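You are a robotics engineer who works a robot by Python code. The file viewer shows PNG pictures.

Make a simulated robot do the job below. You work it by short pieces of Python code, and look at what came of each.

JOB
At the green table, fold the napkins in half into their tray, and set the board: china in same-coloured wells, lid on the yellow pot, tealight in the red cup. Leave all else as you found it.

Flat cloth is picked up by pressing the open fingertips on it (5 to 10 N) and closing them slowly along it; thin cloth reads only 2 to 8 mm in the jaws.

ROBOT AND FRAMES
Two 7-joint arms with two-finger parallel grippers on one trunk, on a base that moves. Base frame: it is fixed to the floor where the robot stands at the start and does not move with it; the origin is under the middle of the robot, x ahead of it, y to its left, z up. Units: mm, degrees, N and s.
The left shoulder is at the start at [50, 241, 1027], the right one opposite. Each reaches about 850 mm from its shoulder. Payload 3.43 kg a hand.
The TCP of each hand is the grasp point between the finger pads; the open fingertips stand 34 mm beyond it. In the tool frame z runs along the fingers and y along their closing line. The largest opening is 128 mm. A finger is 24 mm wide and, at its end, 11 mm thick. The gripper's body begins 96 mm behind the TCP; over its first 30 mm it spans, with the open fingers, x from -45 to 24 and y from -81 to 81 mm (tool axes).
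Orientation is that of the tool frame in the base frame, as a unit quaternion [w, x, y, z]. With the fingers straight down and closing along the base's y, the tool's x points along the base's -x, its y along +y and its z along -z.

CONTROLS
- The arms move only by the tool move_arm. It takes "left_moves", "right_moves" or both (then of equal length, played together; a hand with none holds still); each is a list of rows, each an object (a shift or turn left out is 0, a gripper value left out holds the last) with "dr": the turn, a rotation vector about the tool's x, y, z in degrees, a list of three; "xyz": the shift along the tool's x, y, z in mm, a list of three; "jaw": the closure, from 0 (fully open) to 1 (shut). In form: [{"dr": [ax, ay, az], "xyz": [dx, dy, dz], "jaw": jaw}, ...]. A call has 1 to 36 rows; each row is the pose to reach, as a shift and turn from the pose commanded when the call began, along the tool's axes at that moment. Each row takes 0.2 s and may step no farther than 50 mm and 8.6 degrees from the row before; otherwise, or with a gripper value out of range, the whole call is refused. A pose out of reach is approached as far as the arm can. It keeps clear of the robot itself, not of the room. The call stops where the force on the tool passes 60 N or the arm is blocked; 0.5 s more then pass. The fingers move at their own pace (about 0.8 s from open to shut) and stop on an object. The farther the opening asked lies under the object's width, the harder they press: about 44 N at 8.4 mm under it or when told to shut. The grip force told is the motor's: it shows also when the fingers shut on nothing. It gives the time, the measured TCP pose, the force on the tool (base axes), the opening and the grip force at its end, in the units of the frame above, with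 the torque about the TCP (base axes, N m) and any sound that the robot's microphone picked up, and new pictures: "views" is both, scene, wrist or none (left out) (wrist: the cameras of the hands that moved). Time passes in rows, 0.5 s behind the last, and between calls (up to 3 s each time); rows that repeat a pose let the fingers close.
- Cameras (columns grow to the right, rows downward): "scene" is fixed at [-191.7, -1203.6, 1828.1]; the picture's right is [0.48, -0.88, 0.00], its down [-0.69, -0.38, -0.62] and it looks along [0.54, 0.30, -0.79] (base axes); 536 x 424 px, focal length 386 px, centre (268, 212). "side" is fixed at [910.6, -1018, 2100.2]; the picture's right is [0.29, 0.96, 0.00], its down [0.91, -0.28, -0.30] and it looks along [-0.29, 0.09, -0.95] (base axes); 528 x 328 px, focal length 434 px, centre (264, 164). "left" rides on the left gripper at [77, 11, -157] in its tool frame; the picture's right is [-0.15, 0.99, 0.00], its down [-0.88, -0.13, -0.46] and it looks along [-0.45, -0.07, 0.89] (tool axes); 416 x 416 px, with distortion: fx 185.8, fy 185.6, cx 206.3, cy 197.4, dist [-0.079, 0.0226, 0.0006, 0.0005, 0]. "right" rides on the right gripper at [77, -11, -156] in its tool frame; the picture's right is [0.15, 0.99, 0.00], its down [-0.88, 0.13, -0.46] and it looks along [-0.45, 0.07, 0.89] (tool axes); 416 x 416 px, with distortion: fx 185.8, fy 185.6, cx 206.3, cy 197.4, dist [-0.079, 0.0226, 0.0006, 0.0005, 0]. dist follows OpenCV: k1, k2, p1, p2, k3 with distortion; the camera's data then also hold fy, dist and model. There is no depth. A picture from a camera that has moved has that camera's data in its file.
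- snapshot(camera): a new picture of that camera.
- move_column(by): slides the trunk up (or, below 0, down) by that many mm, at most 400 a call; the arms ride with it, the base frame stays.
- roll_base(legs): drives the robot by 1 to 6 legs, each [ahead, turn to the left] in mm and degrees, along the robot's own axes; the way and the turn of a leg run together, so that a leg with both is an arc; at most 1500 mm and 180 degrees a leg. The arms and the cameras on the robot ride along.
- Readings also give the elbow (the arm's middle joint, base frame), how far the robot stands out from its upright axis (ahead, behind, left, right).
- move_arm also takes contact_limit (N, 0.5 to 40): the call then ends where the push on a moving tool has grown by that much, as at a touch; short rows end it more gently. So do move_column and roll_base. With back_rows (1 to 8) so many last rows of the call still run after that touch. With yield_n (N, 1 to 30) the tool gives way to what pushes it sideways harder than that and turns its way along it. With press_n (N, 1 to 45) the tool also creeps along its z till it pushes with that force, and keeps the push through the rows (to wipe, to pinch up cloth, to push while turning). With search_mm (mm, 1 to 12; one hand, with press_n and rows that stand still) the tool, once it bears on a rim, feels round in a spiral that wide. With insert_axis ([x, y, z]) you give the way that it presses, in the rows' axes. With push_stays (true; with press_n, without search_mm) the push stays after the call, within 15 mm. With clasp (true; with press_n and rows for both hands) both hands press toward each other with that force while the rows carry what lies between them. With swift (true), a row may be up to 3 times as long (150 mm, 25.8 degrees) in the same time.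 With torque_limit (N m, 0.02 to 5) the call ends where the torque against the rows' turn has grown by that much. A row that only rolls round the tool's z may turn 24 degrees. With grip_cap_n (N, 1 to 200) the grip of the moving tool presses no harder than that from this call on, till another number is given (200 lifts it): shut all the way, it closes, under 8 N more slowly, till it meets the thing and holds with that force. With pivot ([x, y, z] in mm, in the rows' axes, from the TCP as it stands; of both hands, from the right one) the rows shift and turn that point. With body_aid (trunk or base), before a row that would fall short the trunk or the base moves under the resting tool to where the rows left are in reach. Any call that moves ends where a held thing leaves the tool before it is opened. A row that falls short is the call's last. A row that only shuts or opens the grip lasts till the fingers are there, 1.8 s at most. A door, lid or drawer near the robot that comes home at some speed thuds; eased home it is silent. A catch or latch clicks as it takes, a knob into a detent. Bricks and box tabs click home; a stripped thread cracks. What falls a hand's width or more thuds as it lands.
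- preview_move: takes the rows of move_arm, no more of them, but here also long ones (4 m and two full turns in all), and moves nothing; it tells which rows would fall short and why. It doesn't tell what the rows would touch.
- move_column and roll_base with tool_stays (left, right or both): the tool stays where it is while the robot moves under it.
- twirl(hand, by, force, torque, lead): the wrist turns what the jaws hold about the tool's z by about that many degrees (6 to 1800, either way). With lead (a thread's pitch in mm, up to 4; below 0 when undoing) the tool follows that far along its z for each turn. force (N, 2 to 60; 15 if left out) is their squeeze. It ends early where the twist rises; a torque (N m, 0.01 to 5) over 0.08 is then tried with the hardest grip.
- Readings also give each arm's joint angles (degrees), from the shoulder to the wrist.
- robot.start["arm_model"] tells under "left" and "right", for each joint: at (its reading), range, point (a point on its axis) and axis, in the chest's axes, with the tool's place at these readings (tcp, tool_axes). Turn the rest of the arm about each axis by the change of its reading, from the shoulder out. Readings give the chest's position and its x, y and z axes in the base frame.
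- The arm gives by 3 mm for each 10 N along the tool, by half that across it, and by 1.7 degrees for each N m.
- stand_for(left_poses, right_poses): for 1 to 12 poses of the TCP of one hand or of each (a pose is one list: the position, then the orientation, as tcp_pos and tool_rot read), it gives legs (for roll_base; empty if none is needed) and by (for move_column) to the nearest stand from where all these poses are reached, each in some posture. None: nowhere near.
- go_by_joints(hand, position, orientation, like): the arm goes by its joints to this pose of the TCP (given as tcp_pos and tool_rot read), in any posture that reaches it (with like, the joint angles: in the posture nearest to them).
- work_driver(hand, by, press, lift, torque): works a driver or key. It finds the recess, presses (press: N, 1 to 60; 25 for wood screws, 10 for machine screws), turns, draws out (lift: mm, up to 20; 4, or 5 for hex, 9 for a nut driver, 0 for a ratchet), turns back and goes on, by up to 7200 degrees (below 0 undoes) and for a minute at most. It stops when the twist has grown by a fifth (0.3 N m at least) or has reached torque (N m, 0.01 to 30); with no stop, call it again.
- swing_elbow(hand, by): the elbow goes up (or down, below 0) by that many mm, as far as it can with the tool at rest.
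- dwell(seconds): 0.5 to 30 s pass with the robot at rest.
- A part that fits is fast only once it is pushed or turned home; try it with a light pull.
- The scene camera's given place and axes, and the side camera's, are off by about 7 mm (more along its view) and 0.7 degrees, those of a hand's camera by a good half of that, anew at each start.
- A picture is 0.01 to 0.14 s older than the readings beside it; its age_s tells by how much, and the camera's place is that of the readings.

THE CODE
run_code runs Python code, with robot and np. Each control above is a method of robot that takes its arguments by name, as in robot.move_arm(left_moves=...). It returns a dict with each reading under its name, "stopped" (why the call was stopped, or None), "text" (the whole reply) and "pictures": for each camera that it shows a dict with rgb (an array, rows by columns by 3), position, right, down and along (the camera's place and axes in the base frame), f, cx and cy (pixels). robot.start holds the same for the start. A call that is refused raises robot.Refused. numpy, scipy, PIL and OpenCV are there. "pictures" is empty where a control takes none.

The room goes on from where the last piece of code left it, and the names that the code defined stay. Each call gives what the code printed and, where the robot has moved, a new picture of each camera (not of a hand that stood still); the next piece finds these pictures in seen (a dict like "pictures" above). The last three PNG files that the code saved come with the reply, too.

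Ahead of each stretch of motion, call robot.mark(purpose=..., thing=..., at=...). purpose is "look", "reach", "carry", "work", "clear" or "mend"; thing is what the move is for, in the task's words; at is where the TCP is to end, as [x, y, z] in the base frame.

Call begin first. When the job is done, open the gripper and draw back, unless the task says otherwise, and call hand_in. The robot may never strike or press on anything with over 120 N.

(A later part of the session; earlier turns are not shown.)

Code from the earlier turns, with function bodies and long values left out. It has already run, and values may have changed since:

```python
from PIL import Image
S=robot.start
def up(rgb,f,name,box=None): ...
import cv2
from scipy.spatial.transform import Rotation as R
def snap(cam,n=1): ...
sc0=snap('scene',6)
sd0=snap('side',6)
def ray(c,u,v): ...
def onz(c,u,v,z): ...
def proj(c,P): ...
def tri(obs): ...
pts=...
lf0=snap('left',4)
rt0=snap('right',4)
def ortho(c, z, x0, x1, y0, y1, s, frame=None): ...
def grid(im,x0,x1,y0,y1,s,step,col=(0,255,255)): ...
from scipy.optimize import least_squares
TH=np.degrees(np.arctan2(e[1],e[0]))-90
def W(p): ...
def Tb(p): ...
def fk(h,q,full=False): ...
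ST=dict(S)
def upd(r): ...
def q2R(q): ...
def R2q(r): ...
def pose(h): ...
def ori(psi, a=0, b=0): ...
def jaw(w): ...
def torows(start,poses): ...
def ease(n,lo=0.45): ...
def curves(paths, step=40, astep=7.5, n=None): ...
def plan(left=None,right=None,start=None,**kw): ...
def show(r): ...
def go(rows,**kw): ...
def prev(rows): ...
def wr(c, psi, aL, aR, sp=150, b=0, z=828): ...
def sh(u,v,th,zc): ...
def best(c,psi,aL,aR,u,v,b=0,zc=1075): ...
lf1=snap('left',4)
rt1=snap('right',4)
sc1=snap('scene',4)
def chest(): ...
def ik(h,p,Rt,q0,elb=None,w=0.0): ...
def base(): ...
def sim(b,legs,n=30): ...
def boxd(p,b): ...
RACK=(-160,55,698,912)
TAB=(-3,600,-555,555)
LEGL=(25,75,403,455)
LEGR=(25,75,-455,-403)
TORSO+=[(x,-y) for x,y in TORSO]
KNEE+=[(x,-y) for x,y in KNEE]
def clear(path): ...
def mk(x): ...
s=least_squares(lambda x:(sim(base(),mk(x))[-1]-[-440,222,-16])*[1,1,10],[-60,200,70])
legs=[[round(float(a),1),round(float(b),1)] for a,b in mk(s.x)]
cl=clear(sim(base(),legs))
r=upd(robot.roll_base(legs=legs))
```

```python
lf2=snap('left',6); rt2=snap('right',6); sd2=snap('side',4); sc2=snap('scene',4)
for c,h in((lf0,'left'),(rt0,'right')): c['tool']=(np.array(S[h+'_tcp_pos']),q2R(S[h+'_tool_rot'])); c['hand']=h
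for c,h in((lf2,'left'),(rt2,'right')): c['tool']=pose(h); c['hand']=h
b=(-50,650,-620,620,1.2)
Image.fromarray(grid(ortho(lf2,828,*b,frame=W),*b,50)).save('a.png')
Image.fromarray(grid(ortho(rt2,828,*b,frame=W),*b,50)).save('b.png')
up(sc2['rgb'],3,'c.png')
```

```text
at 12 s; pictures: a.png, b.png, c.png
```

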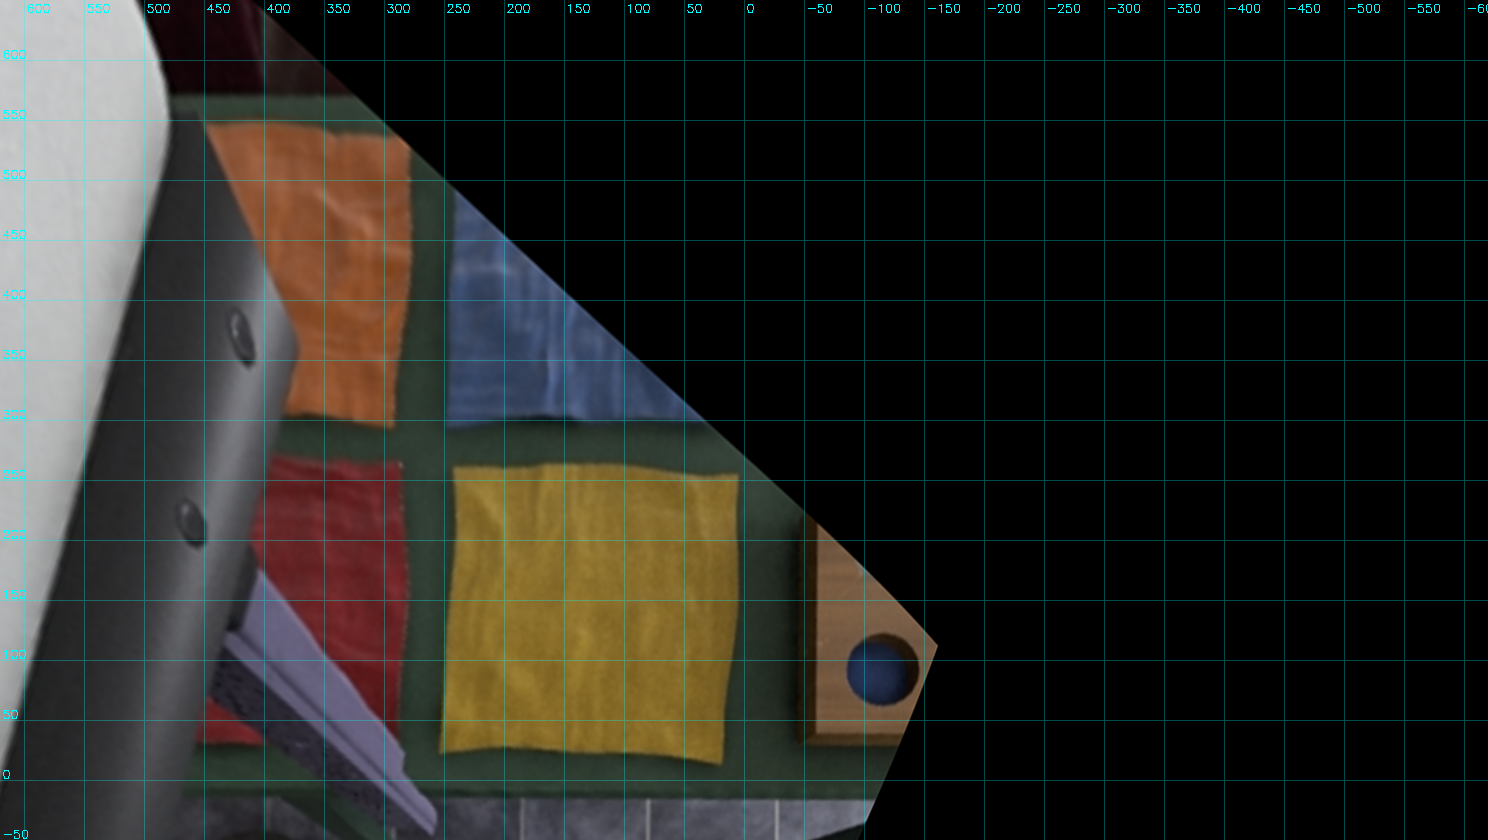

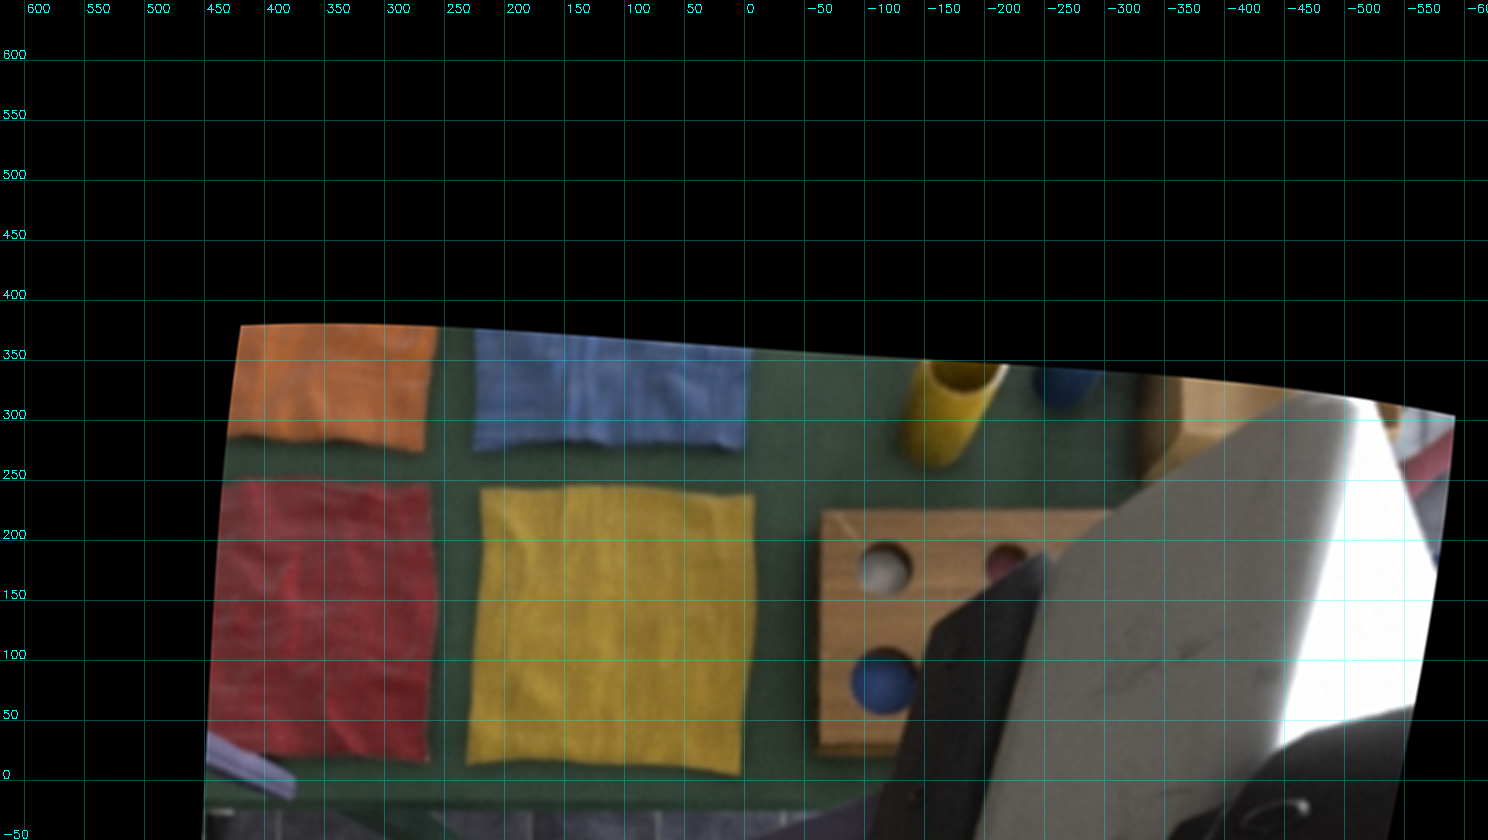

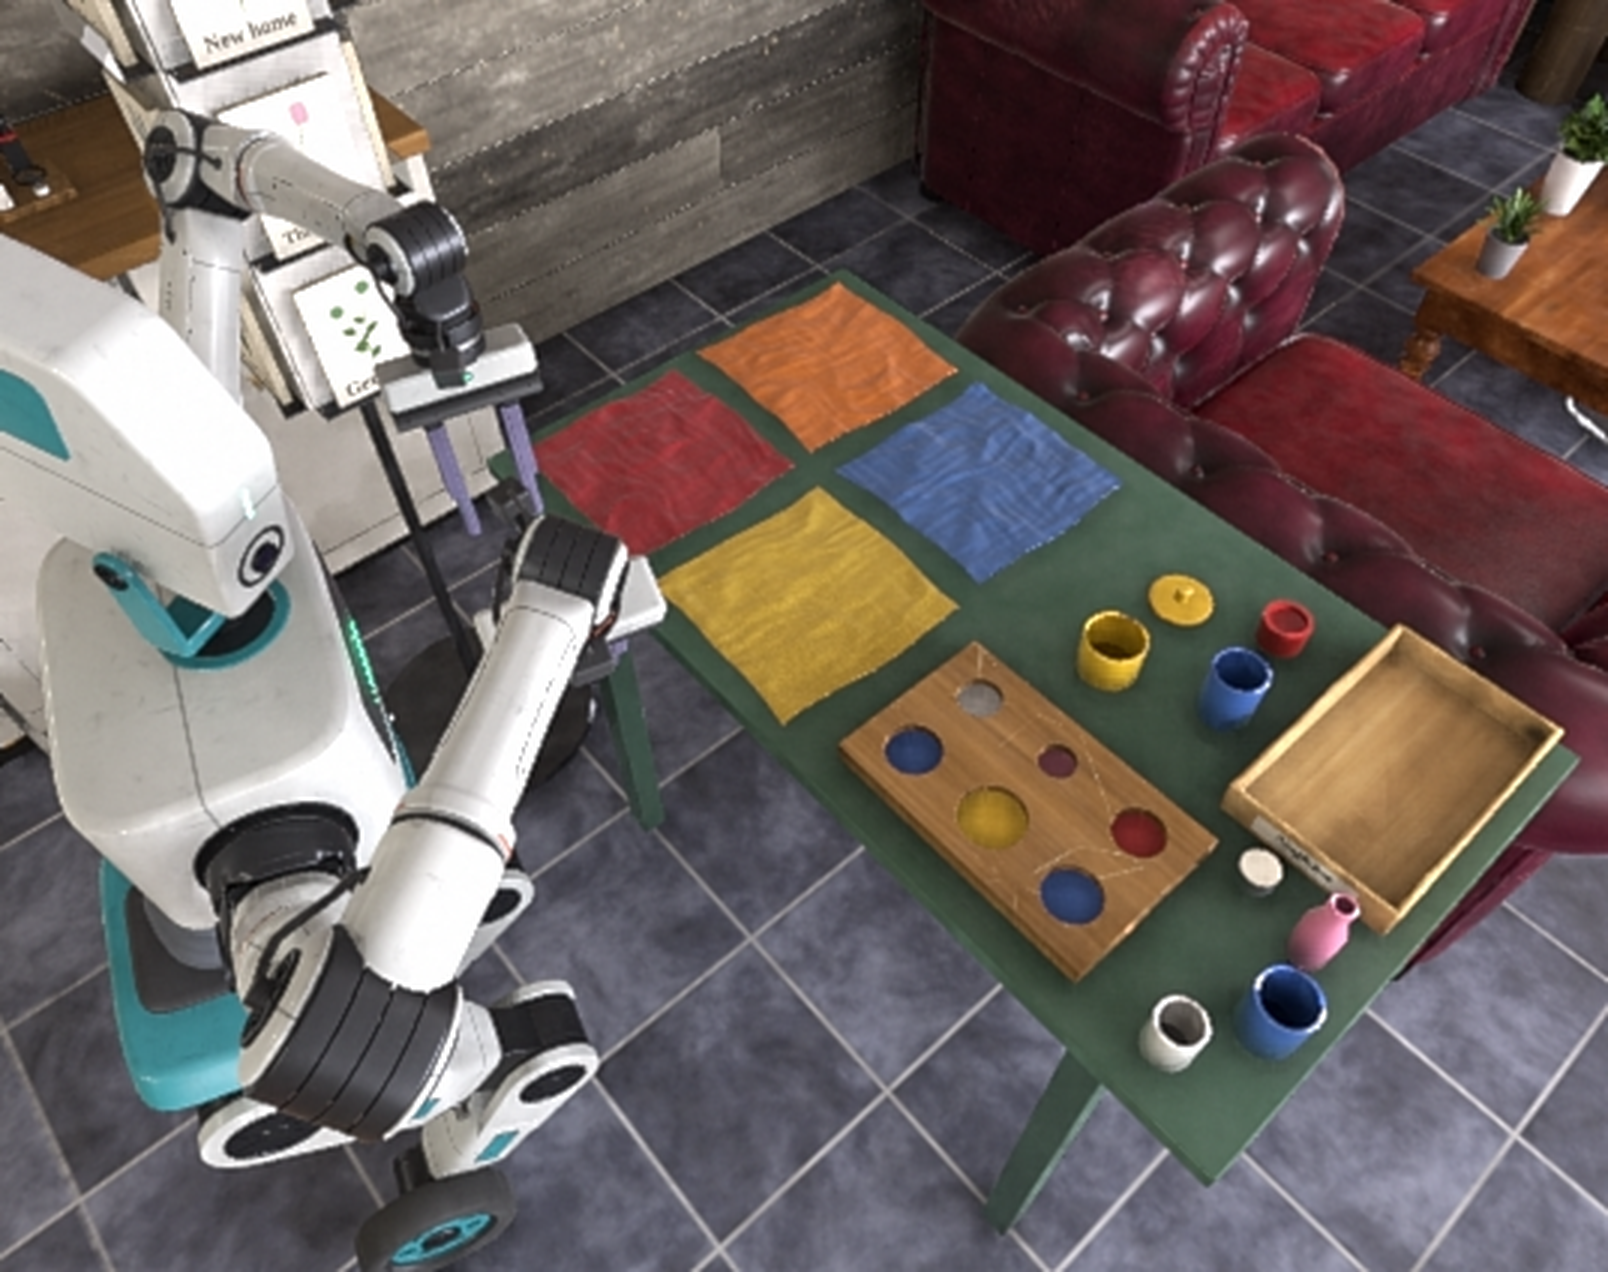

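```python
for c,n in((sc0,'scene'),(sc1,'scene'),(sc2,'scene'),(sd0,'side'),(sd2,'side'),(lf0,'left'),(lf1,'left'),(lf2,'left'),(rt0,'right'),(rt1,'right'),(rt2,'right')): c['name']=n
_snap=snap
def snap(cam,n=1):
    p=_snap(cam,n); p['name']=cam
    if cam in('left','right'): p['tool']=pose(cam); p['w']=ST[cam+'_gripper_width']
    return p
CAL={n:np.zeros(6) for n in('scene','side','left','right')}
def cor(c,cal=None):
    x=(cal or CAL)[c['name']]; M=np.array([c['right'],c['down'],c['along']],float).T
    U,_,Vt=np.linalg.svd(M); M=U@Vt
    M2=M@cv2.Rodrigues(np.radians(x[3:6]))[0]; d=dict(c)
    d['position']=np.array(c['position'])+M@x[:3]; d['right'],d['down'],d['along']=M2.T; return d
def o2p(c,col,row,z=828,b=(-50,650,-620,620,1.2)): return proj(c,W([b[1]-row/b[4],b[3]-col/b[4],z]))[0]
man={'sd0':dict(oraFL=(122,91),oraFR=(416,106),oraNR=(398,402),oraNL=(105,386),bluFL=(458,105),bluFR=(749,107),bluNR=(745,404),bluNL=(454,403),redFL=(115,439),redFR=(406,438),redNR=(402,736),redNL=(113,737),yelFL=(461,440),yelFR=(754,453),yelNR=(739,750),yelNL=(446,738)),
'sc0':dict(oraFL=(89,92),oraFR=(396,105),oraNR=(388,411),oraNL=(84,398),bluFL=(433,97),bluFR=(737,104),bluNR=(734,406),bluNL=(438,410),redFL=(95,449),redFR=(395,447),redNR=(400,745),redNL=(102,750),yelFL=(447,448),yelFR=(746,455),yelNR=(738,758),yelNL=(440,749)),
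'lf2':dict(oraNR=(394,428),bluNL=(446,428),redFR=(402,462),yelFL=(453,466),yelFR=(738,474),yelNR=(723,765),yelNL=(440,753)),
'rt2':dict(oraNR=(424,453),bluNL=(472,452),bluNR=(746,451),redFR=(430,484),redNR=(429,763),yelFL=(480,489),yelFR=(754,494),yelNR=(741,776),yelNL=(466,766))}
OBS=[(globals()[cn],k,o2p(globals()[cn],*xy),0.6) for cn,d in man.items() for k,xy in d.items()]
GRP={k:'tab' for k in man['sd0']}
for k in('brdNL','brdNR','brdFR','brdFL','wB1','wY','wB2','wW','wP','wR','trayNR','trayFR'):
    a,b_=pts[k]; OBS+=[(sc0,k,np.array(a)/3,0.7),(sd0,k,np.array(b_)/3,0.7)]; GRP[k]='brd' if k[0]!='t' else 'tray'
GRP['brdFR']='free'
for k in('tabNR','tabFR'):
    a,b_=pts[k]; OBS+=[(sc0,k,np.array(a)/3,0.7),(sd0,k,np.array(b_)/3,0.7)]; GRP[k]='top'
from scipy.sparse import lil_matrix
def BA(OBS,GRP,extra=None,verbose=True):
    names=sorted({o[1] for o in OBS if sum(p[1]==o[1] for p in OBS)>1}); OB=[o for o in OBS if o[1] in names]
    groups=sorted({GRP[n] for n in names}-{'floor','free'}); cams=list(CAL)
    P0=np.array([tri([(cor(c),*uv) for c,k,uv,s in OB if k==n])[0] for n in names])
    z0=[np.mean([P0[i,2] for i,n in enumerate(names) if GRP[n]==g]) for g in groups]
    x0=np.r_[np.concatenate([CAL[c] for c in cams]),z0,P0.ravel()]; ng=len(groups)
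    byc={}
    for c,k,uv,s in OB: byc.setdefault(id(c),[c,[],[],[]]); e=byc[id(c)]; e[1].append(names.index(k)); e[2].append(uv); e[3].append(s)
    gi=np.array([groups.index(GRP[n]) if GRP[n] in groups else -1 for n in names]); fl=np.array([GRP[n]=='floor' for n in names])
    def f(x,det=False):
        cal={c:x[6*i:6*i+6] for i,c in enumerate(cams)}; zs=x[24:24+ng]; P=x[24+ng:].reshape(-1,3); r=[]
        for c,ii,uv,s in byc.values():
            e=proj(cor(c,cal),P[ii])-np.array(uv); r.append((e/np.array(s)[:,None]).ravel())
            if det: print(c['name'],len(ii),'rms px %.2f max %.2f'%(np.sqrt((e**2).mean()),np.abs(e).max()),names[ii[np.abs(e).max(1).argmax()]])
        for c in cams: r.append(cal[c]/(np.array([5,5,9,.5,.5,.5]) if c in('scene','side') else np.array([2.5,2.5,4,.3,.3,.3])))
        r.append((P[gi>=0,2]-zs[gi[gi>=0]])/1.0); r.append(P[fl,2]/0.5)
        if extra: r.append(extra(cal,dict(zip(groups,zs)),dict(zip(names,P))))
        return np.concatenate(r)
    s=least_squares(f,x0,loss='soft_l1',f_scale=2.0,x_scale='jac',max_nfev=60); x=s.x
    for i,c in enumerate(cams): CAL[c]=x[6*i:6*i+6]
    if verbose:
        f(x,True); print({c:np.round(v,2).tolist() for c,v in CAL.items()},dict(zip(groups,np.round(x[24:24+ng],1))))
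    return dict(zip(names,x[24+ng:].reshape(-1,3))),dict(zip(groups,x[24:24+ng]))
PT,ZS=BA(OBS,GRP)
for k in PT: print(k,Tb(PT[k]))
b=(-900,500,-700,1300,0.38)
ims=[grid(ortho(cor(c),0,*b,frame=W),*b,200) for c in (sc0,sd0,lf0,rt0,lf2,rt2)]
Image.fromarray(np.vstack([np.hstack(ims[:2]),np.hstack(ims[2:4]),np.hstack(ims[4:])])).save('a.png')
```

```text
side 30 rms px 0.26 max 1.06 trayNR
scene 30 rms px 0.26 max 0.87 bluFL
left 7 rms px 0.11 max 0.22 yelNR
right 9 rms px 0.18 max 0.33 yelFR
{'scene': [1.59, -0.84, 0.82, -0.85, 0.15, 0.61], 'side': [-1.35, -0.15, -2.24, -0.34, 0.07, -0.21], 'left': [-0.12, -2.05, 4.29, 0.24, 0.22, 0.06], 'right': [-0.19, -1.77, -5.63, 0.38, 0.04, -0.1]} {'brd': np.float64(821.4), 'tab': np.float64(798.2), 'top': np.float64(791.1), 'tray': np.float64(835.0)}
bluFL [570.9 245.6 798.6]
bluFR [569.3  -4.2 798.2]
bluNL [315.5 248.8 798.4]
bluNR [315.8  -0.3 798.3]
brdFL [237.8 -62.3 821.4]
brdFR [ 239.9 -385.6  814.6]
brdNL [ 39.  -63.3 821.3]
brdNR [  37.7 -383.7  821.2]
oraFL [580.6 533.5 798.3]
oraFR [569.2 280.9 798.2]
oraNL [328.  546.4 798.1]
oraNR [315.9 294.3 797.9]
redFL [283.5 537.5 798.2]
redFR [285.9 287.8 798.4]
redNL [ 30.2 537.6 798.3]
redNR [ 32.5 288.7 798.1]
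tabFR [ 613.9 -569.7  791.1]
tabNR [  -2.3 -567.8  791. ]
trayFR [ 594.  -540.4  834.8]
trayNR [ 289.1 -539.8  835.1]
wB1 [  91.9 -118.5  821.3]
wB2 [  91.3 -329.7  821.4]
wP [ 191.1 -223.4  821.6]
wR [ 189.1 -329.2  821.4]
wW [ 188.6 -118.3  821.5]
wY [  95.6 -223.5  821.4]
yelFL [283.  242.3 797.9]
yelFR [275.4  -8.4 798.7]
yelNL [ 29.9 254.  798.2]
yelNR [ 20.3   3.4 798. ]
at 12 s; pictures: a.png
```

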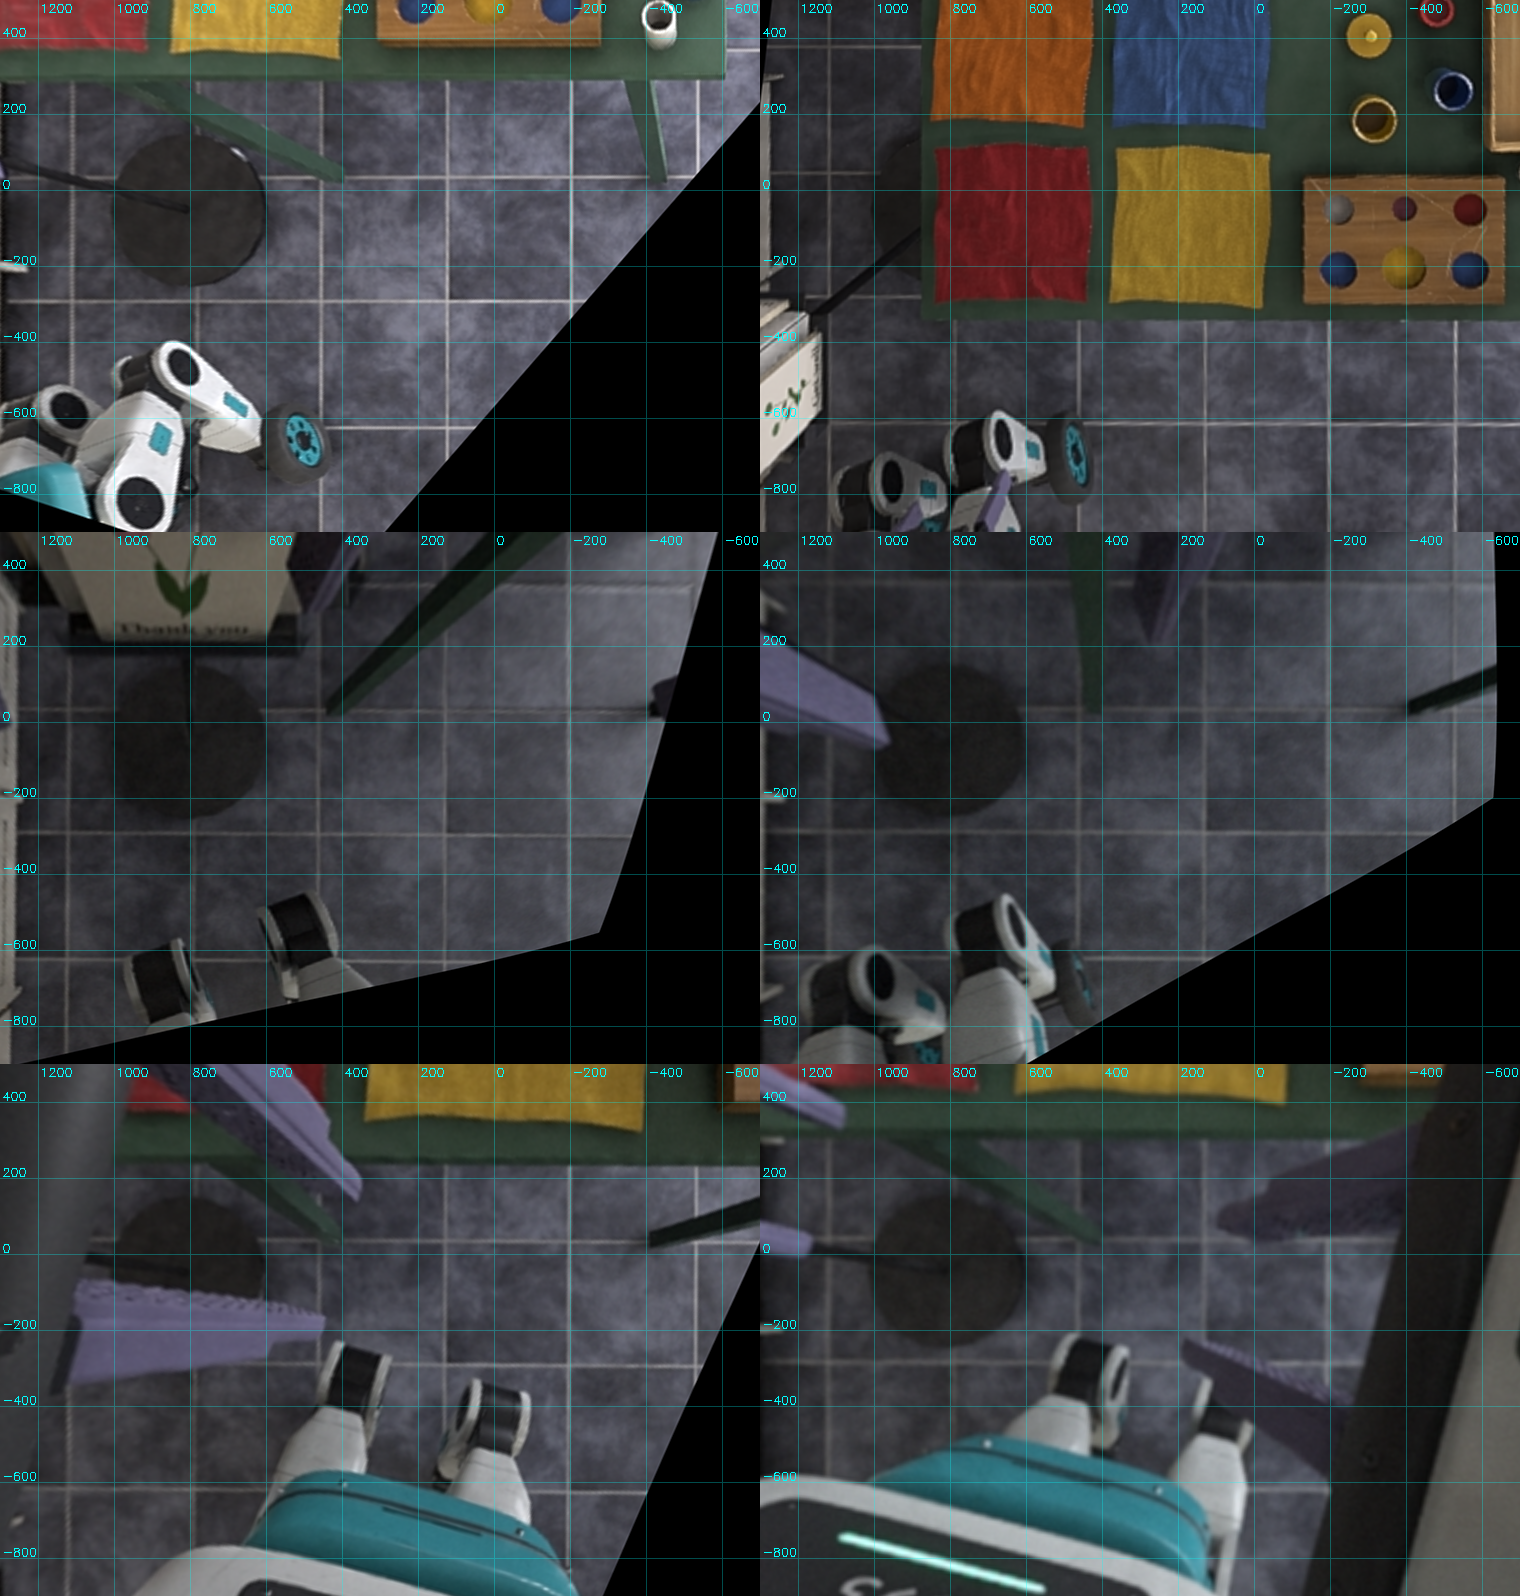

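```python
def cross(c,u,v,h=70,s=0.5):
    b=(u-h,u+h,v-h,v+h,s); im=ortho(cor(c),0,*b,frame=W).astype(float)
    if im.min()<=0: return None
    col=im.reshape(-1,3).mean(0); g=im.mean(2)
    if (np.abs(im/g[...,None]-col/col.mean()).max(2)>0.22).mean()>0.02 or np.percentile(g,99)>3.0*np.median(g) or np.percentile(g,2)<0.5*np.median(g): return None
    out=[]
    for ax in(1,0):
        pr=np.median(g,axis=ax); pr=cv2.GaussianBlur(pr[:,None],(1,0),sigmaX=0.1,sigmaY=1.5).ravel()-cv2.GaussianBlur(pr[:,None],(1,0),sigmaX=0.1,sigmaY=7).ravel()
        i=pr.argmax()
        if abs(i-len(pr)/2)>12 or pr[i]<0.04*np.median(g): return None
        out.append(i+0.5+0.5*(pr[i-1]-pr[i+1])/(pr[i-1]-2*pr[i]+pr[i+1]))
    return proj(cor(c),W([b[1]-out[0]/s,b[3]-out[1]/s,0]))[0],(b[1]-out[0]/s,b[3]-out[1]/s)
FO=[]
for cn in('sc0','sd0','lf0','rt0','lf1','rt1','lf2','rt2'):
    c=globals()[cn]; l=[]
    for i in range(-4,3):
        for j in range(-5,4):
            u,v=36+329*i,129+329*j; r_=cross(c,u,v)
            if r_ is not None: FO.append((c,f'f{i}_{j}',r_[0],0.4)); GRP[f'f{i}_{j}']='floor'; l.append((i,j,round(r_[1][0]-u),round(r_[1][1]-v)))
    print(cn,l)
def gridcon(cal,zs,P):
    ks=[k for k in P if GRP[k]=='floor']; ij=np.array([[int(x) for x in k[1:].split('_')] for k in ks]); xy=np.array([P[k][:2] for k in ks])
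    a=ij[:,0]+1j*ij[:,1]; z=xy[:,0]+1j*xy[:,1]; A=np.c_[a,np.ones(len(a))]; e=z-A@np.linalg.lstsq(A,z,rcond=None)[0]
    return np.r_[e.real,e.imag]/1.0
PT,ZS=BA(OBS+FO,GRP,gridcon)
for k in PT:
    if k[0]!='f': print(k,Tb(PT[k]))
```

```text
sc0 [(-1, 0, 0, -6), (-1, 1, 0, -3), (-1, 2, 0, -7), (-1, 3, -1, -6), (0, -1, -2, -3), (0, 0, -3, -7), (0, 1, -24, -4), (2, -3, 1, -5)]
sd0 [(-3, -2, 7, -1), (-3, -1, 8, 3), (-3, 0, 9, 0), (-3, 1, 10, 4), (-2, -4, 3, -3), (-2, -3, 4, 2), (-2, -2, 5, -1), (-2, -1, 6, 3), (-2, 0, 7, 0), (-1, -4, 7, -4), (0, -4, 4, -5), (0, 3, 8, 2), (1, 3, 11, 2)]
lf0 [(-2, 3, -4, 7), (-1, -1, -5, 2), (-1, 0, -4, 1), (-1, 1, -2, 5), (-1, 2, 0, 2), (-1, 3, 1, 5), (0, 0, -9, 0), (0, 3, -3, 2), (1, -1, -14, 4)]
rt0 [(-1, -1, 1, 5), (-1, 0, 1, 3), (-1, 1, 3, 5), (-1, 2, 5, 1), (-1, 3, 4, 3), (0, -1, -5, 4), (0, 0, -4, 1), (0, 1, -2, 2), (1, -2, -9, -2), (1, -1, -6, 5), (1, 0, -3, -1), (1, 2, -2, -3), (1, 3, 1, 0)]
lf1 [(-4, 3, -1, 9), (-3, 3, 3, 7), (-2, 0, -8, 0), (-2, 3, 2, 4), (-1, 1, -1, 3), (-1, 2, 2, 1), (-1, 3, 3, 3), (0, 3, -2, 1), (1, 3, 0, -1)]
rt1 [(-3, 0, -1, 7), (-3, 3, 5, 10), (-2, 3, -1, 7), (-1, 1, 2, 8), (-1, 2, 3, 6), (-1, 3, 3, 7), (0, 3, -2, 6)]
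lf2 [(-3, 3, 9, 7), (-2, -1, -5, 5), (-2, 2, 3, 4), (-2, 3, 3, 5), (-1, -1, 0, 3), (-1, 0, 1, 2), (0, -1, -4, 2), (0, 0, -2, -1), (0, 1, -1, 2)]
rt2 [(-2, -1, 0, 18), (-1, -1, 5, 6), (-1, 2, 9, 3), (-1, 3, 8, 5), (0, -1, 1, 5), (0, 0, 3, 0)]
side 35 rms px 0.27 max 1.15 trayNR
scene 37 rms px 0.53 max 3.29 f0_1
left 15 rms px 0.17 max 0.40 f-1_-1
right 15 rms px 0.36 max 1.46 f-2_-1
left 9 rms px 0.33 max 0.65 f1_-1
right 10 rms px 0.25 max 0.53 f-1_2
left 8 rms px 0.25 max 0.57 f-2_0
right 7 rms px 0.25 max 0.41 f-3_3
{'scene': [1.17, 1.61, 4.31, -0.61, 0.08, 0.6], 'side': [-0.96, 1.42, 0.88, -0.14, 0.13, -0.31], 'left': [-1.03, -4.74, 2.03, 0.0, 0.32, -0.27], 'right': [0.23, -2.48, -10.03, 0.24, 0.03, -0.32]} {'brd': np.float64(825.5), 'tab': np.float64(803.8), 'top': np.float64(794.7), 'tray': np.float64(837.8)}
bluFL [566.6 246.3 804.2]
bluFR [565.3  -1.9 803.7]
bluNL [312.4 249.5 803.9]
bluNR [313.6   1.6 804. ]
brdFL [235.8 -60.1 825.5]
brdFR [ 238.  -381.7  818.1]
brdNL [ 37.8 -61.5 825.4]
brdNR [  36.6 -380.2  825.2]
oraFL [576.  532.6 804. ]
oraFR [564.9 281.5 803.8]
oraNL [324.9 545.5 803.7]
oraNR [312.7 294.7 803.3]
redFL [280.7 536.5 803.9]
redFR [282.9 288.1 803.8]
redNL [ 28.6 536.5 803.9]
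redNR [ 30.8 288.4 803.6]
tabFR [ 610.3 -564.   794.7]
tabNR [  -3.  -563.1  794.7]
trayFR [ 590.8 -535.2  837.6]
trayNR [ 287.2 -535.1  837.9]
wB1 [  90.5 -116.3  825.4]
wB2 [  90.  -326.5  825.4]
wP [ 189.3 -220.5  825.6]
wR [ 187.4 -325.8  825.5]
wW [ 186.8 -115.9  825.5]
wY [  94.2 -220.8  825.4]
yelFL [280.1 242.9 803.4]
yelFR [273.2  -6.1 804.1]
yelNL [ 28.3 253.5 803.8]
yelNR [ 19.6   4.6 803.5]
at 12 s; pictures: none, as the robot has not moved
```

```python
AL,AR,SP=-10,28,170
def tip(p,psi,a,b=0,w=None):
    r=ori(psi+TH,a,b); return (W(p)-34*r.apply([0,0,1]),r,None if w is None else jaw(w))
def pair(c,psi,b=0,w=None,sp=None,aL=None,aR=None):
    sp=sp or SP; d=np.array([np.cos(np.radians(psi)),np.sin(np.radians(psi)),0]); c=np.array(c,float)
    return tip(c+d*sp/2,psi+180,AL if aL is None else aL,-b,w),tip(c-d*sp/2,psi,AR if aR is None else aR,b,w)
def rebase(P,frm,to):
    # pose P meant for a robot at stand frm, moved along to a robot at stand to
    dr=R.from_euler('z',to[2]-frm[2],degrees=True)
    return (W([to[0],to[1],0])+dr.apply(P[0]-W([frm[0],frm[1],0])),dr*P[1],P[2])
def two(ws,**kw): return plan(left=[w[0] for w in ws],right=[w[1] for w in ws],**kw)
robot.mark(purpose='reach',thing='orange napkin',at=[float(x) for x in ST['left_tcp_pos']+np.array([0,0,65])])
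r=upd(robot.move_column(by=65)); show(r)
SO=np.array([-172,230,4])
hov=[rebase(p,SO,base()) for p in pair([415,413,915],87)]
rows=two([hov]); prev(rows)
rows2=two([hov,[rebase(p,SO,base()) for p in pair([445,413,800],87)]]); prev(rows2)
```

```text
t 13.2 stopped: None
  left T [-112.7  255.  1114.3] F [0.1, 0.0, -0.2] w 49.7 g 0.1 q [152.0, 38.4, -111.3, 111.9, -35.2, 84.1, -24.5] elb [-163.3  587.4 1314. ]
  right T [-169.2   41.7 1114.7] F [0.0, -2.6, -2.5] w 49.7 g 0.0 q [-12.9, 137.5, 47.4, 117.1, -21.6, 68.9, -40.8] elb [-440.8 -227.5 1322. ]
  base T [-440.7  227.2] -14.7 chest [33.3, -492.7, 1092.5] out [380.0, 280.0, 490.0, 510.0]
10 rows: right hand would fall short: row 6, 7, 8, 9, 10 (row 6: joint 1, 2 at its end (1 is at the shoulder); short by 33.0 mm and 1.0 degrees; another posture of the arm reaches the last pose; with body_aid the robot looks for a place from which the rows are in reach)
15 rows: right hand would fall short: row 5, 6, 7, 8, 9, 10, 11, 12, 13, 14, 15 (row 5: joint 2 at its end (1 is at the shoulder); short by 40.0 mm and 1.0 degrees; another posture of the arm reaches the last pose; with body_aid the robot looks for a place from which the rows are in reach)
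at 13 s; pictures: scene, right, left, side
```

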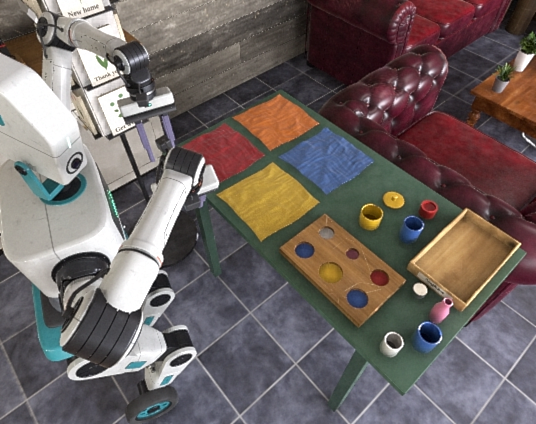

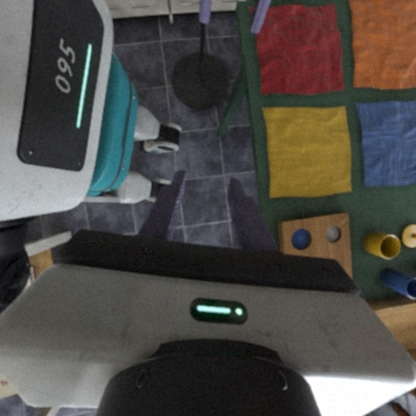

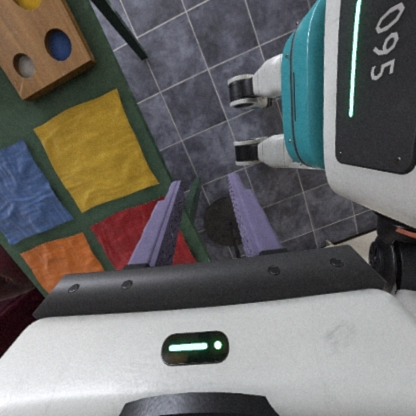

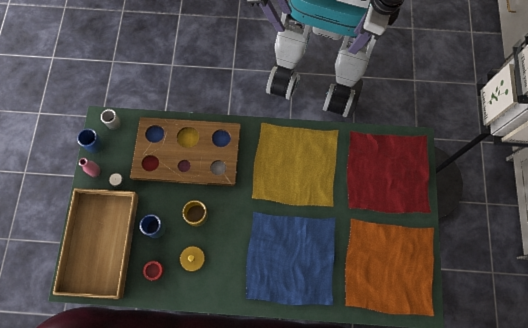

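```python
lf3=snap('left',6); rt3=snap('right',6); sd3=snap('side',4)
up(lf3['rgb'],3,'a.png');up(rt3['rgb'],3,'b.png'); up(sd3['rgb'],6,'c.png',(230,0,430,150))
def ikw(h,P,q0,elb=None,w=0.01):
    c,A=chest(); q,e=ik(h,A.T@(P[0]-c),A.T@P[1].as_matrix(),np.array(q0,float),None if elb is None else np.array(elb,float),w); return q,round(e,1),fk(h,q,True)[2][3]
for el in([300,-200,300],[300,-400,200],[300,-450,50]):
    print(ikw('right',hov[1],[100,5,100,40,0,80,-70],el))
    print(ikw('left',hov[0],[100,5,-100,40,0,80,-70],np.array(el)*[1,-1,1]))
prev(plan(left=[hov[0]]))
```

```text
(array([ 96. , -18.9,  43.1,   2. , 164. ,  90.5, -64.9]), np.float64(44.7), array([ 344.7, -153.7,   45.7]))
(array([ 121.1,    8.4, -147. ,   53.5,  -43. ,   78.6,  -73.8]), np.float64(0.0), array([322.7, 275.7, 144.6]))
(array([ 96.2, -19. ,  56.6,   2. , 150.6,  90.4, -65.1]), np.float64(44.7), array([ 345.7, -155.8,   43.2]))
(array([ 116.2,   13.9, -131.2,   53.6,  -58.4,   84.5,  -69. ]), np.float64(0.0), array([329.1, 301.2, 122.5]))
(array([ 96.7, -19.2,  85.9,   2. , 121.5,  90.1, -65.5]), np.float64(44.7), array([ 347.2, -158. ,   36.3]))
(array([100.2,  20.1, -92.5,  53.6, -91.9, 100.9, -64.6]), np.float64(0.0), array([343.4, 328.9,  52. ]))
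10 rows: every row is in reach
at 13 s; pictures: scene, side, a.png, b.png, c.png
```

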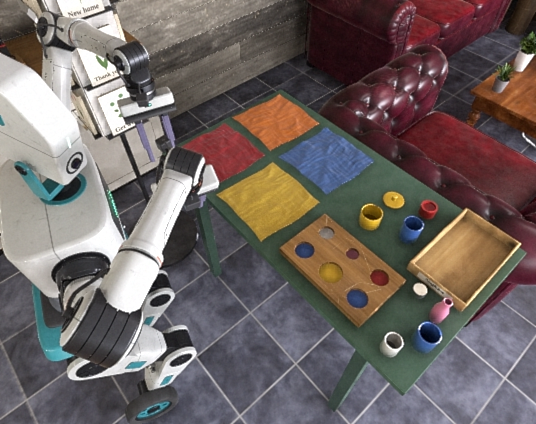

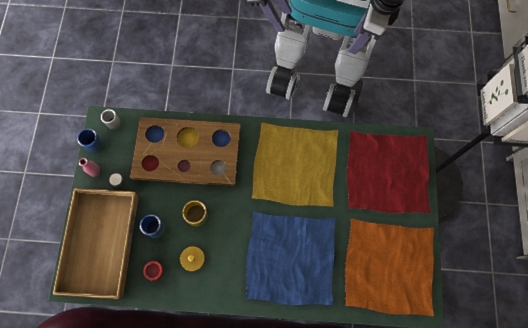

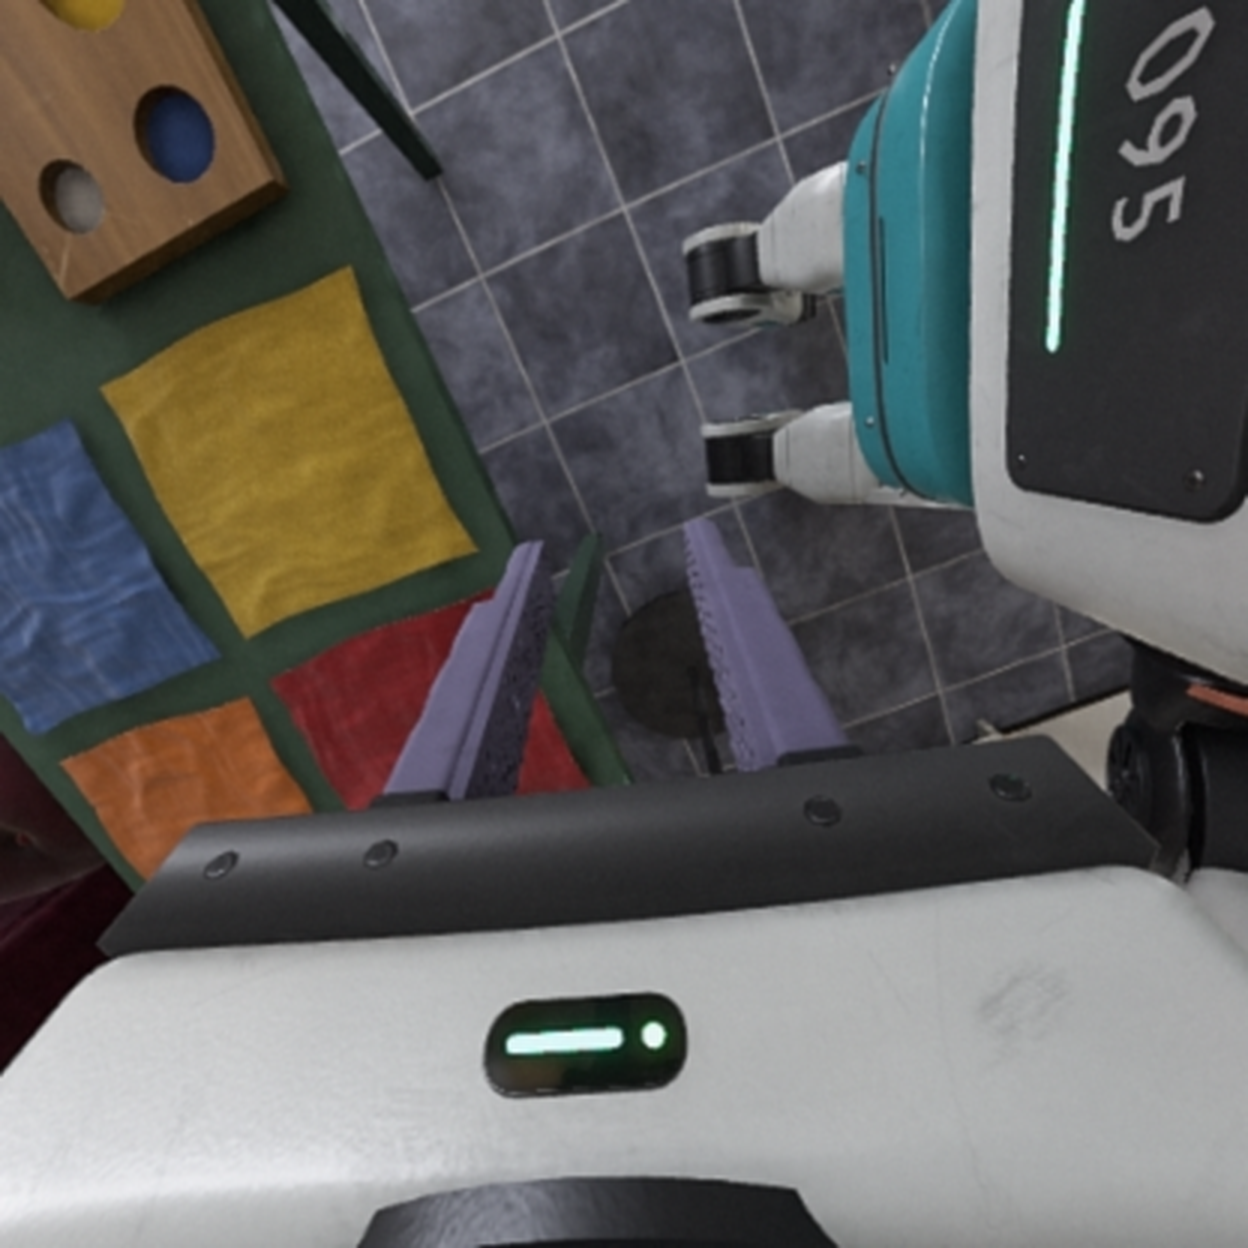

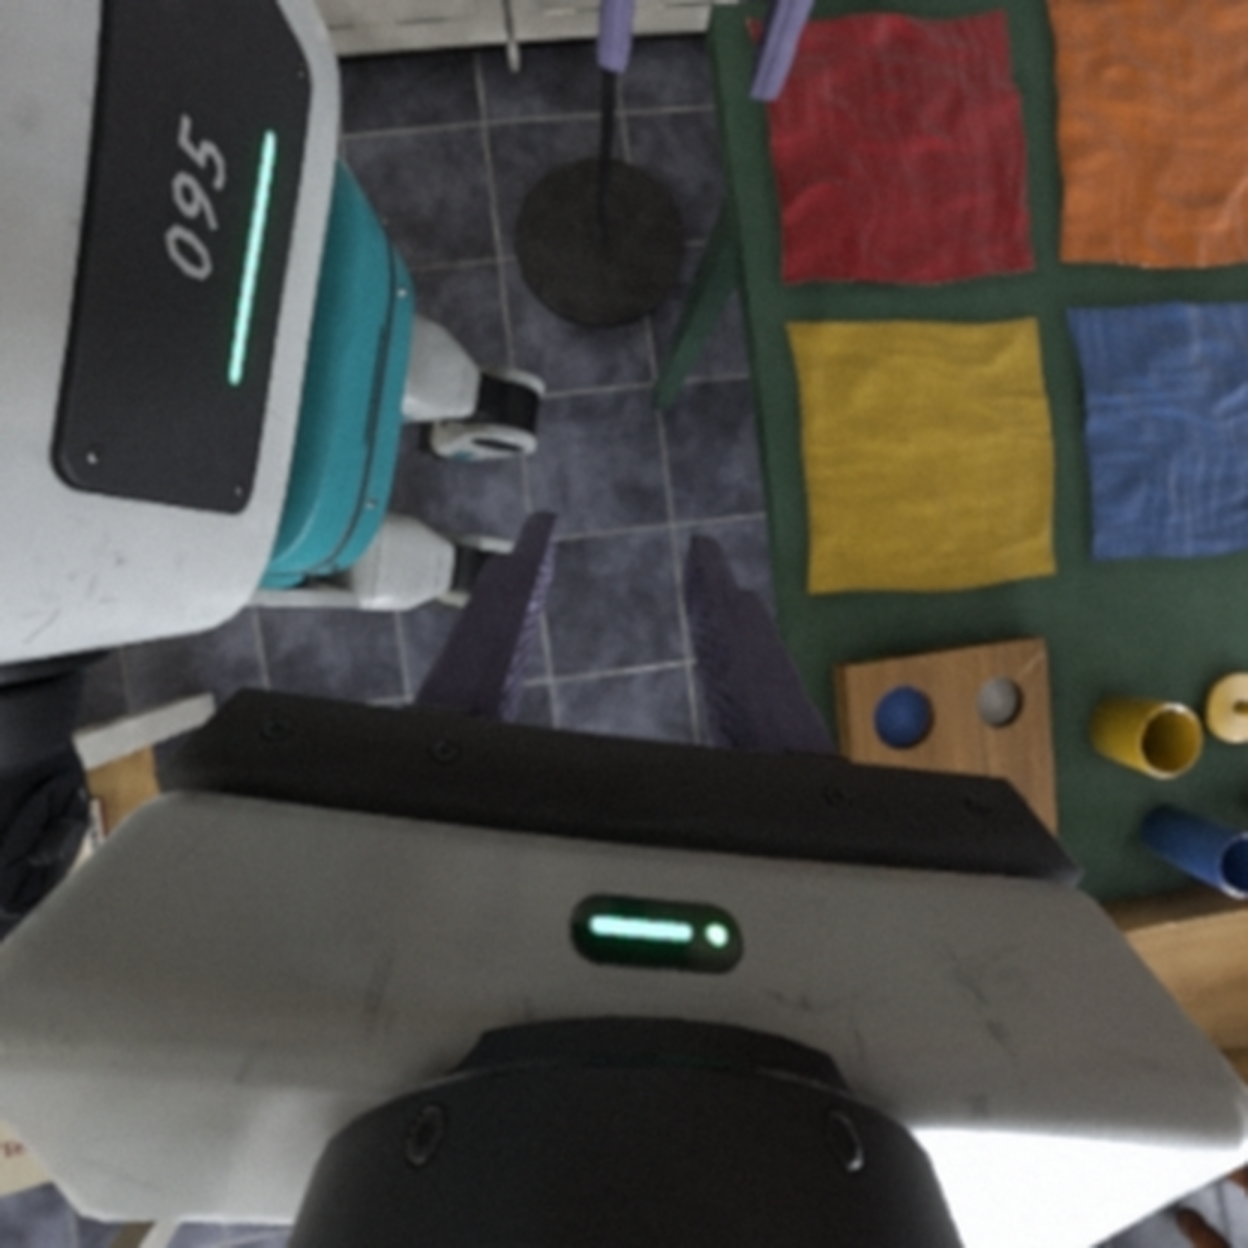

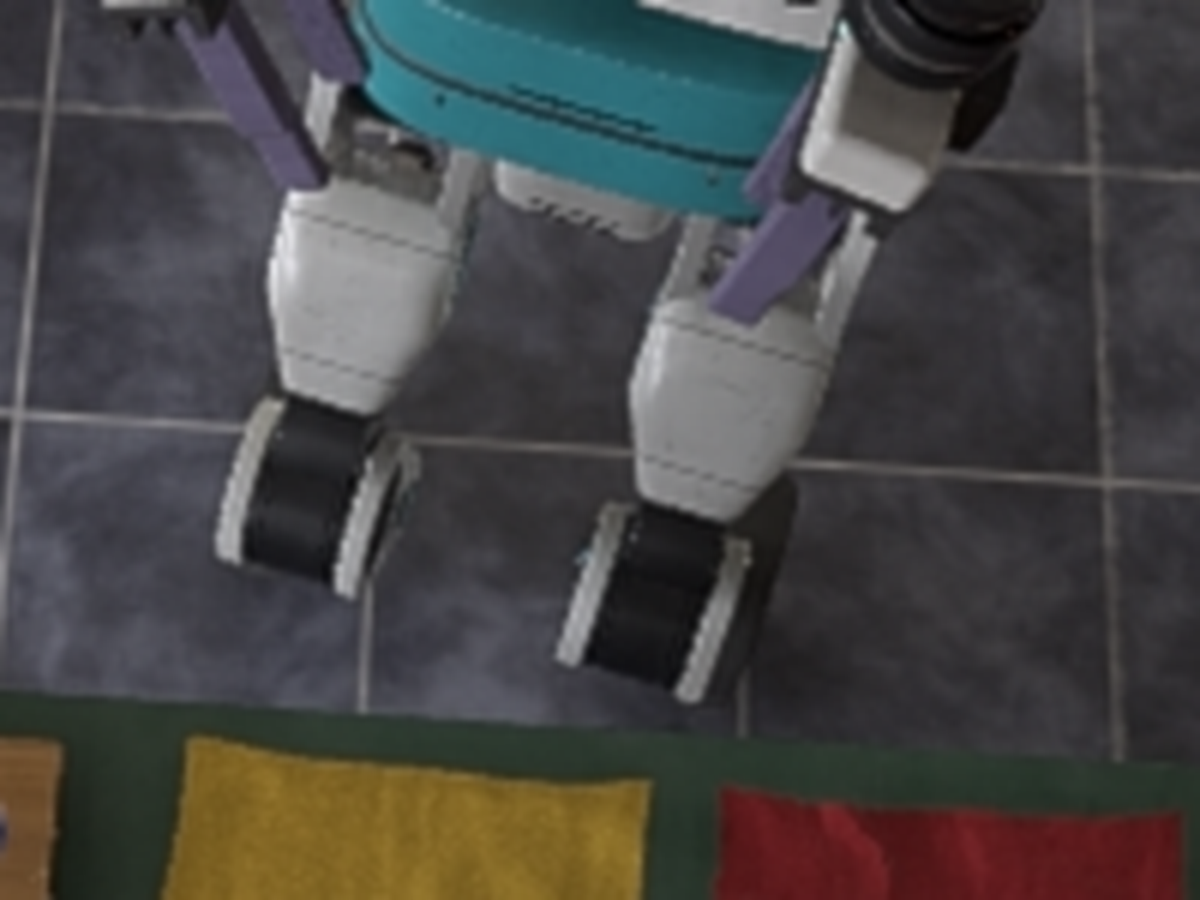

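```python
c_,A_=chest()
for k,(a,b,s_) in {'kneeL outer':((707,490),(543,382),(690,698)),'kneeL inner':((702,430),(535,445),(568,663)),'screwL':((870,423),(403,292),(712,177)),'screwR':((862,167),(371,504),(441,99))}.items():
    P,e=tri([(cor(lf3),a[0]/3,a[1]/3),(cor(rt3),b[0]/3,b[1]/3),(cor(sd3),s_[0]/6+230,s_[1]/6)]); print(k,A_.T@(P-c_)+[0,0,c_[2]],e)
for el in([300,-200,300],[300,-400,200],[300,-450,50]):
    print(ikw('right',hov[1],[110,0,-110,40,-50,80,-70],el))
# near table edge from the corrected cameras
print('edge',[Tb(onz(cor(sd3),230+x/6,y/6,800)) for x,y in((0,697),(600,724),(1199,762))])
print('edge',[Tb(onz(cor(lf3),x/3,y/3,800)) for x,y in((270,60),(400,330),(490,520))])
for nm,c,xy in(('leg foot',lf3,((592,533),(603,545))),('leg foot',rt3,((655,405),(668,412))),('leg foot',lf1,((458,173),(473,168)))):
    print(nm,[Tb(onz(cor(c),x/3,y/3,0)) for x,y in xy])
```

```text
kneeL outer [194.3 177.3 400.2] [4.2, 7.8, 5.1]
kneeL inner [190.4  84.6 380.7] [2.8, 2.2, 1.3]
screwL [139.7  77.6 893. ] [0.4, 0.7, 0.3]
screwR [137.8 -76.5 890.6] [0.3, 1.0, 1.1]
(array([ 121.5,   -3.6, -147. ,   57.7,   -1. ,   54.8,  -64.1]), np.float64(0.0), array([ 322.2, -210.6,  146.7]))
(array([ 112.8,    5.2, -123.8,   57.7,  -31.9,   58.4,  -49.5]), np.float64(0.0), array([ 340.4, -252.4,  110. ]))
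(array([ 98.7,  10. , -94.1,  57.7, -64.5,  69.9, -38.2]), np.float64(0.0), array([ 355.5, -275.3,   45.3]))
edge [array([  3.3, -98.4, 800. ]), array([ -3.3, 226.5, 800. ]), array([ -3.5, 548.9, 800. ])]
edge [array([   8.6, -144.2,  800. ]), array([  7.1,  63.9, 800. ]), array([  7.5, 233.8, 800. ])]
leg foot [array([ 39.8, 399.4,   0. ]), array([ 27.4, 435.5,   0. ])]
leg foot [array([ 29.9, 413.4,   0. ]), array([ 58.3, 394.1,  -0. ])]
leg foot [array([ 48.3, 443.6,   0. ]), array([ 20.9, 429.3,   0. ])]
at 13 s; pictures: none, as the robot has not moved
```

```python
def onx(c,u,v,x):
    o,d=ray(c,u,v); o=A_.T@(o-c_); d=A_.T@d; return o+d*(x-o[0])/d[0]+[0,0,c_[2]]
for nm,xy in(('teal bottom',(600,186)),('teal bottom',(480,152)),('teal bottom',(720,218)),('pelvis',(590,228)),('thigh top',(740,315))):
    print(nm,[onx(cor(sd3),230+xy[0]/6,xy[1]/6,x) for x in(130,100,60,20)])
sc3=snap('scene',6); up(sc3['rgb'],5,'a.png',(0,130,260,424))
up(sd0['rgb'],8,'b.png',(330,0,490,100))
```

```text
teal bottom [array([130. ,  19.7, 844.9]), array([100. ,  17.6, 802.6]), array([ 60. ,  14.8, 746.3]), array([ 20. ,  12. , 689.9])]
teal bottom [array([130. , -50.4, 844.3]), array([100. , -54.9, 802. ]), array([ 60. , -60.8, 745.6]), array([ 20. , -66.7, 689.3])]
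teal bottom [array([130. ,  88.7, 847.2]), array([100. ,  88.9, 805. ]), array([ 60. ,  89.3, 748.8]), array([ 20. ,  89.6, 692.5])]
pelvis [array([130. ,  20. , 804.3]), array([100. ,  17.9, 760.7]), array([ 60. ,  15.1, 702.5]), array([ 20. ,  12.3, 644.4])]
thigh top [array([130. , 117.6, 763.3]), array([100. , 118.8, 718.3]), array([ 60. , 120.4, 658.2]), array([ 20. , 122. , 598.2])]
at 13 s; pictures: a.png, b.png
```

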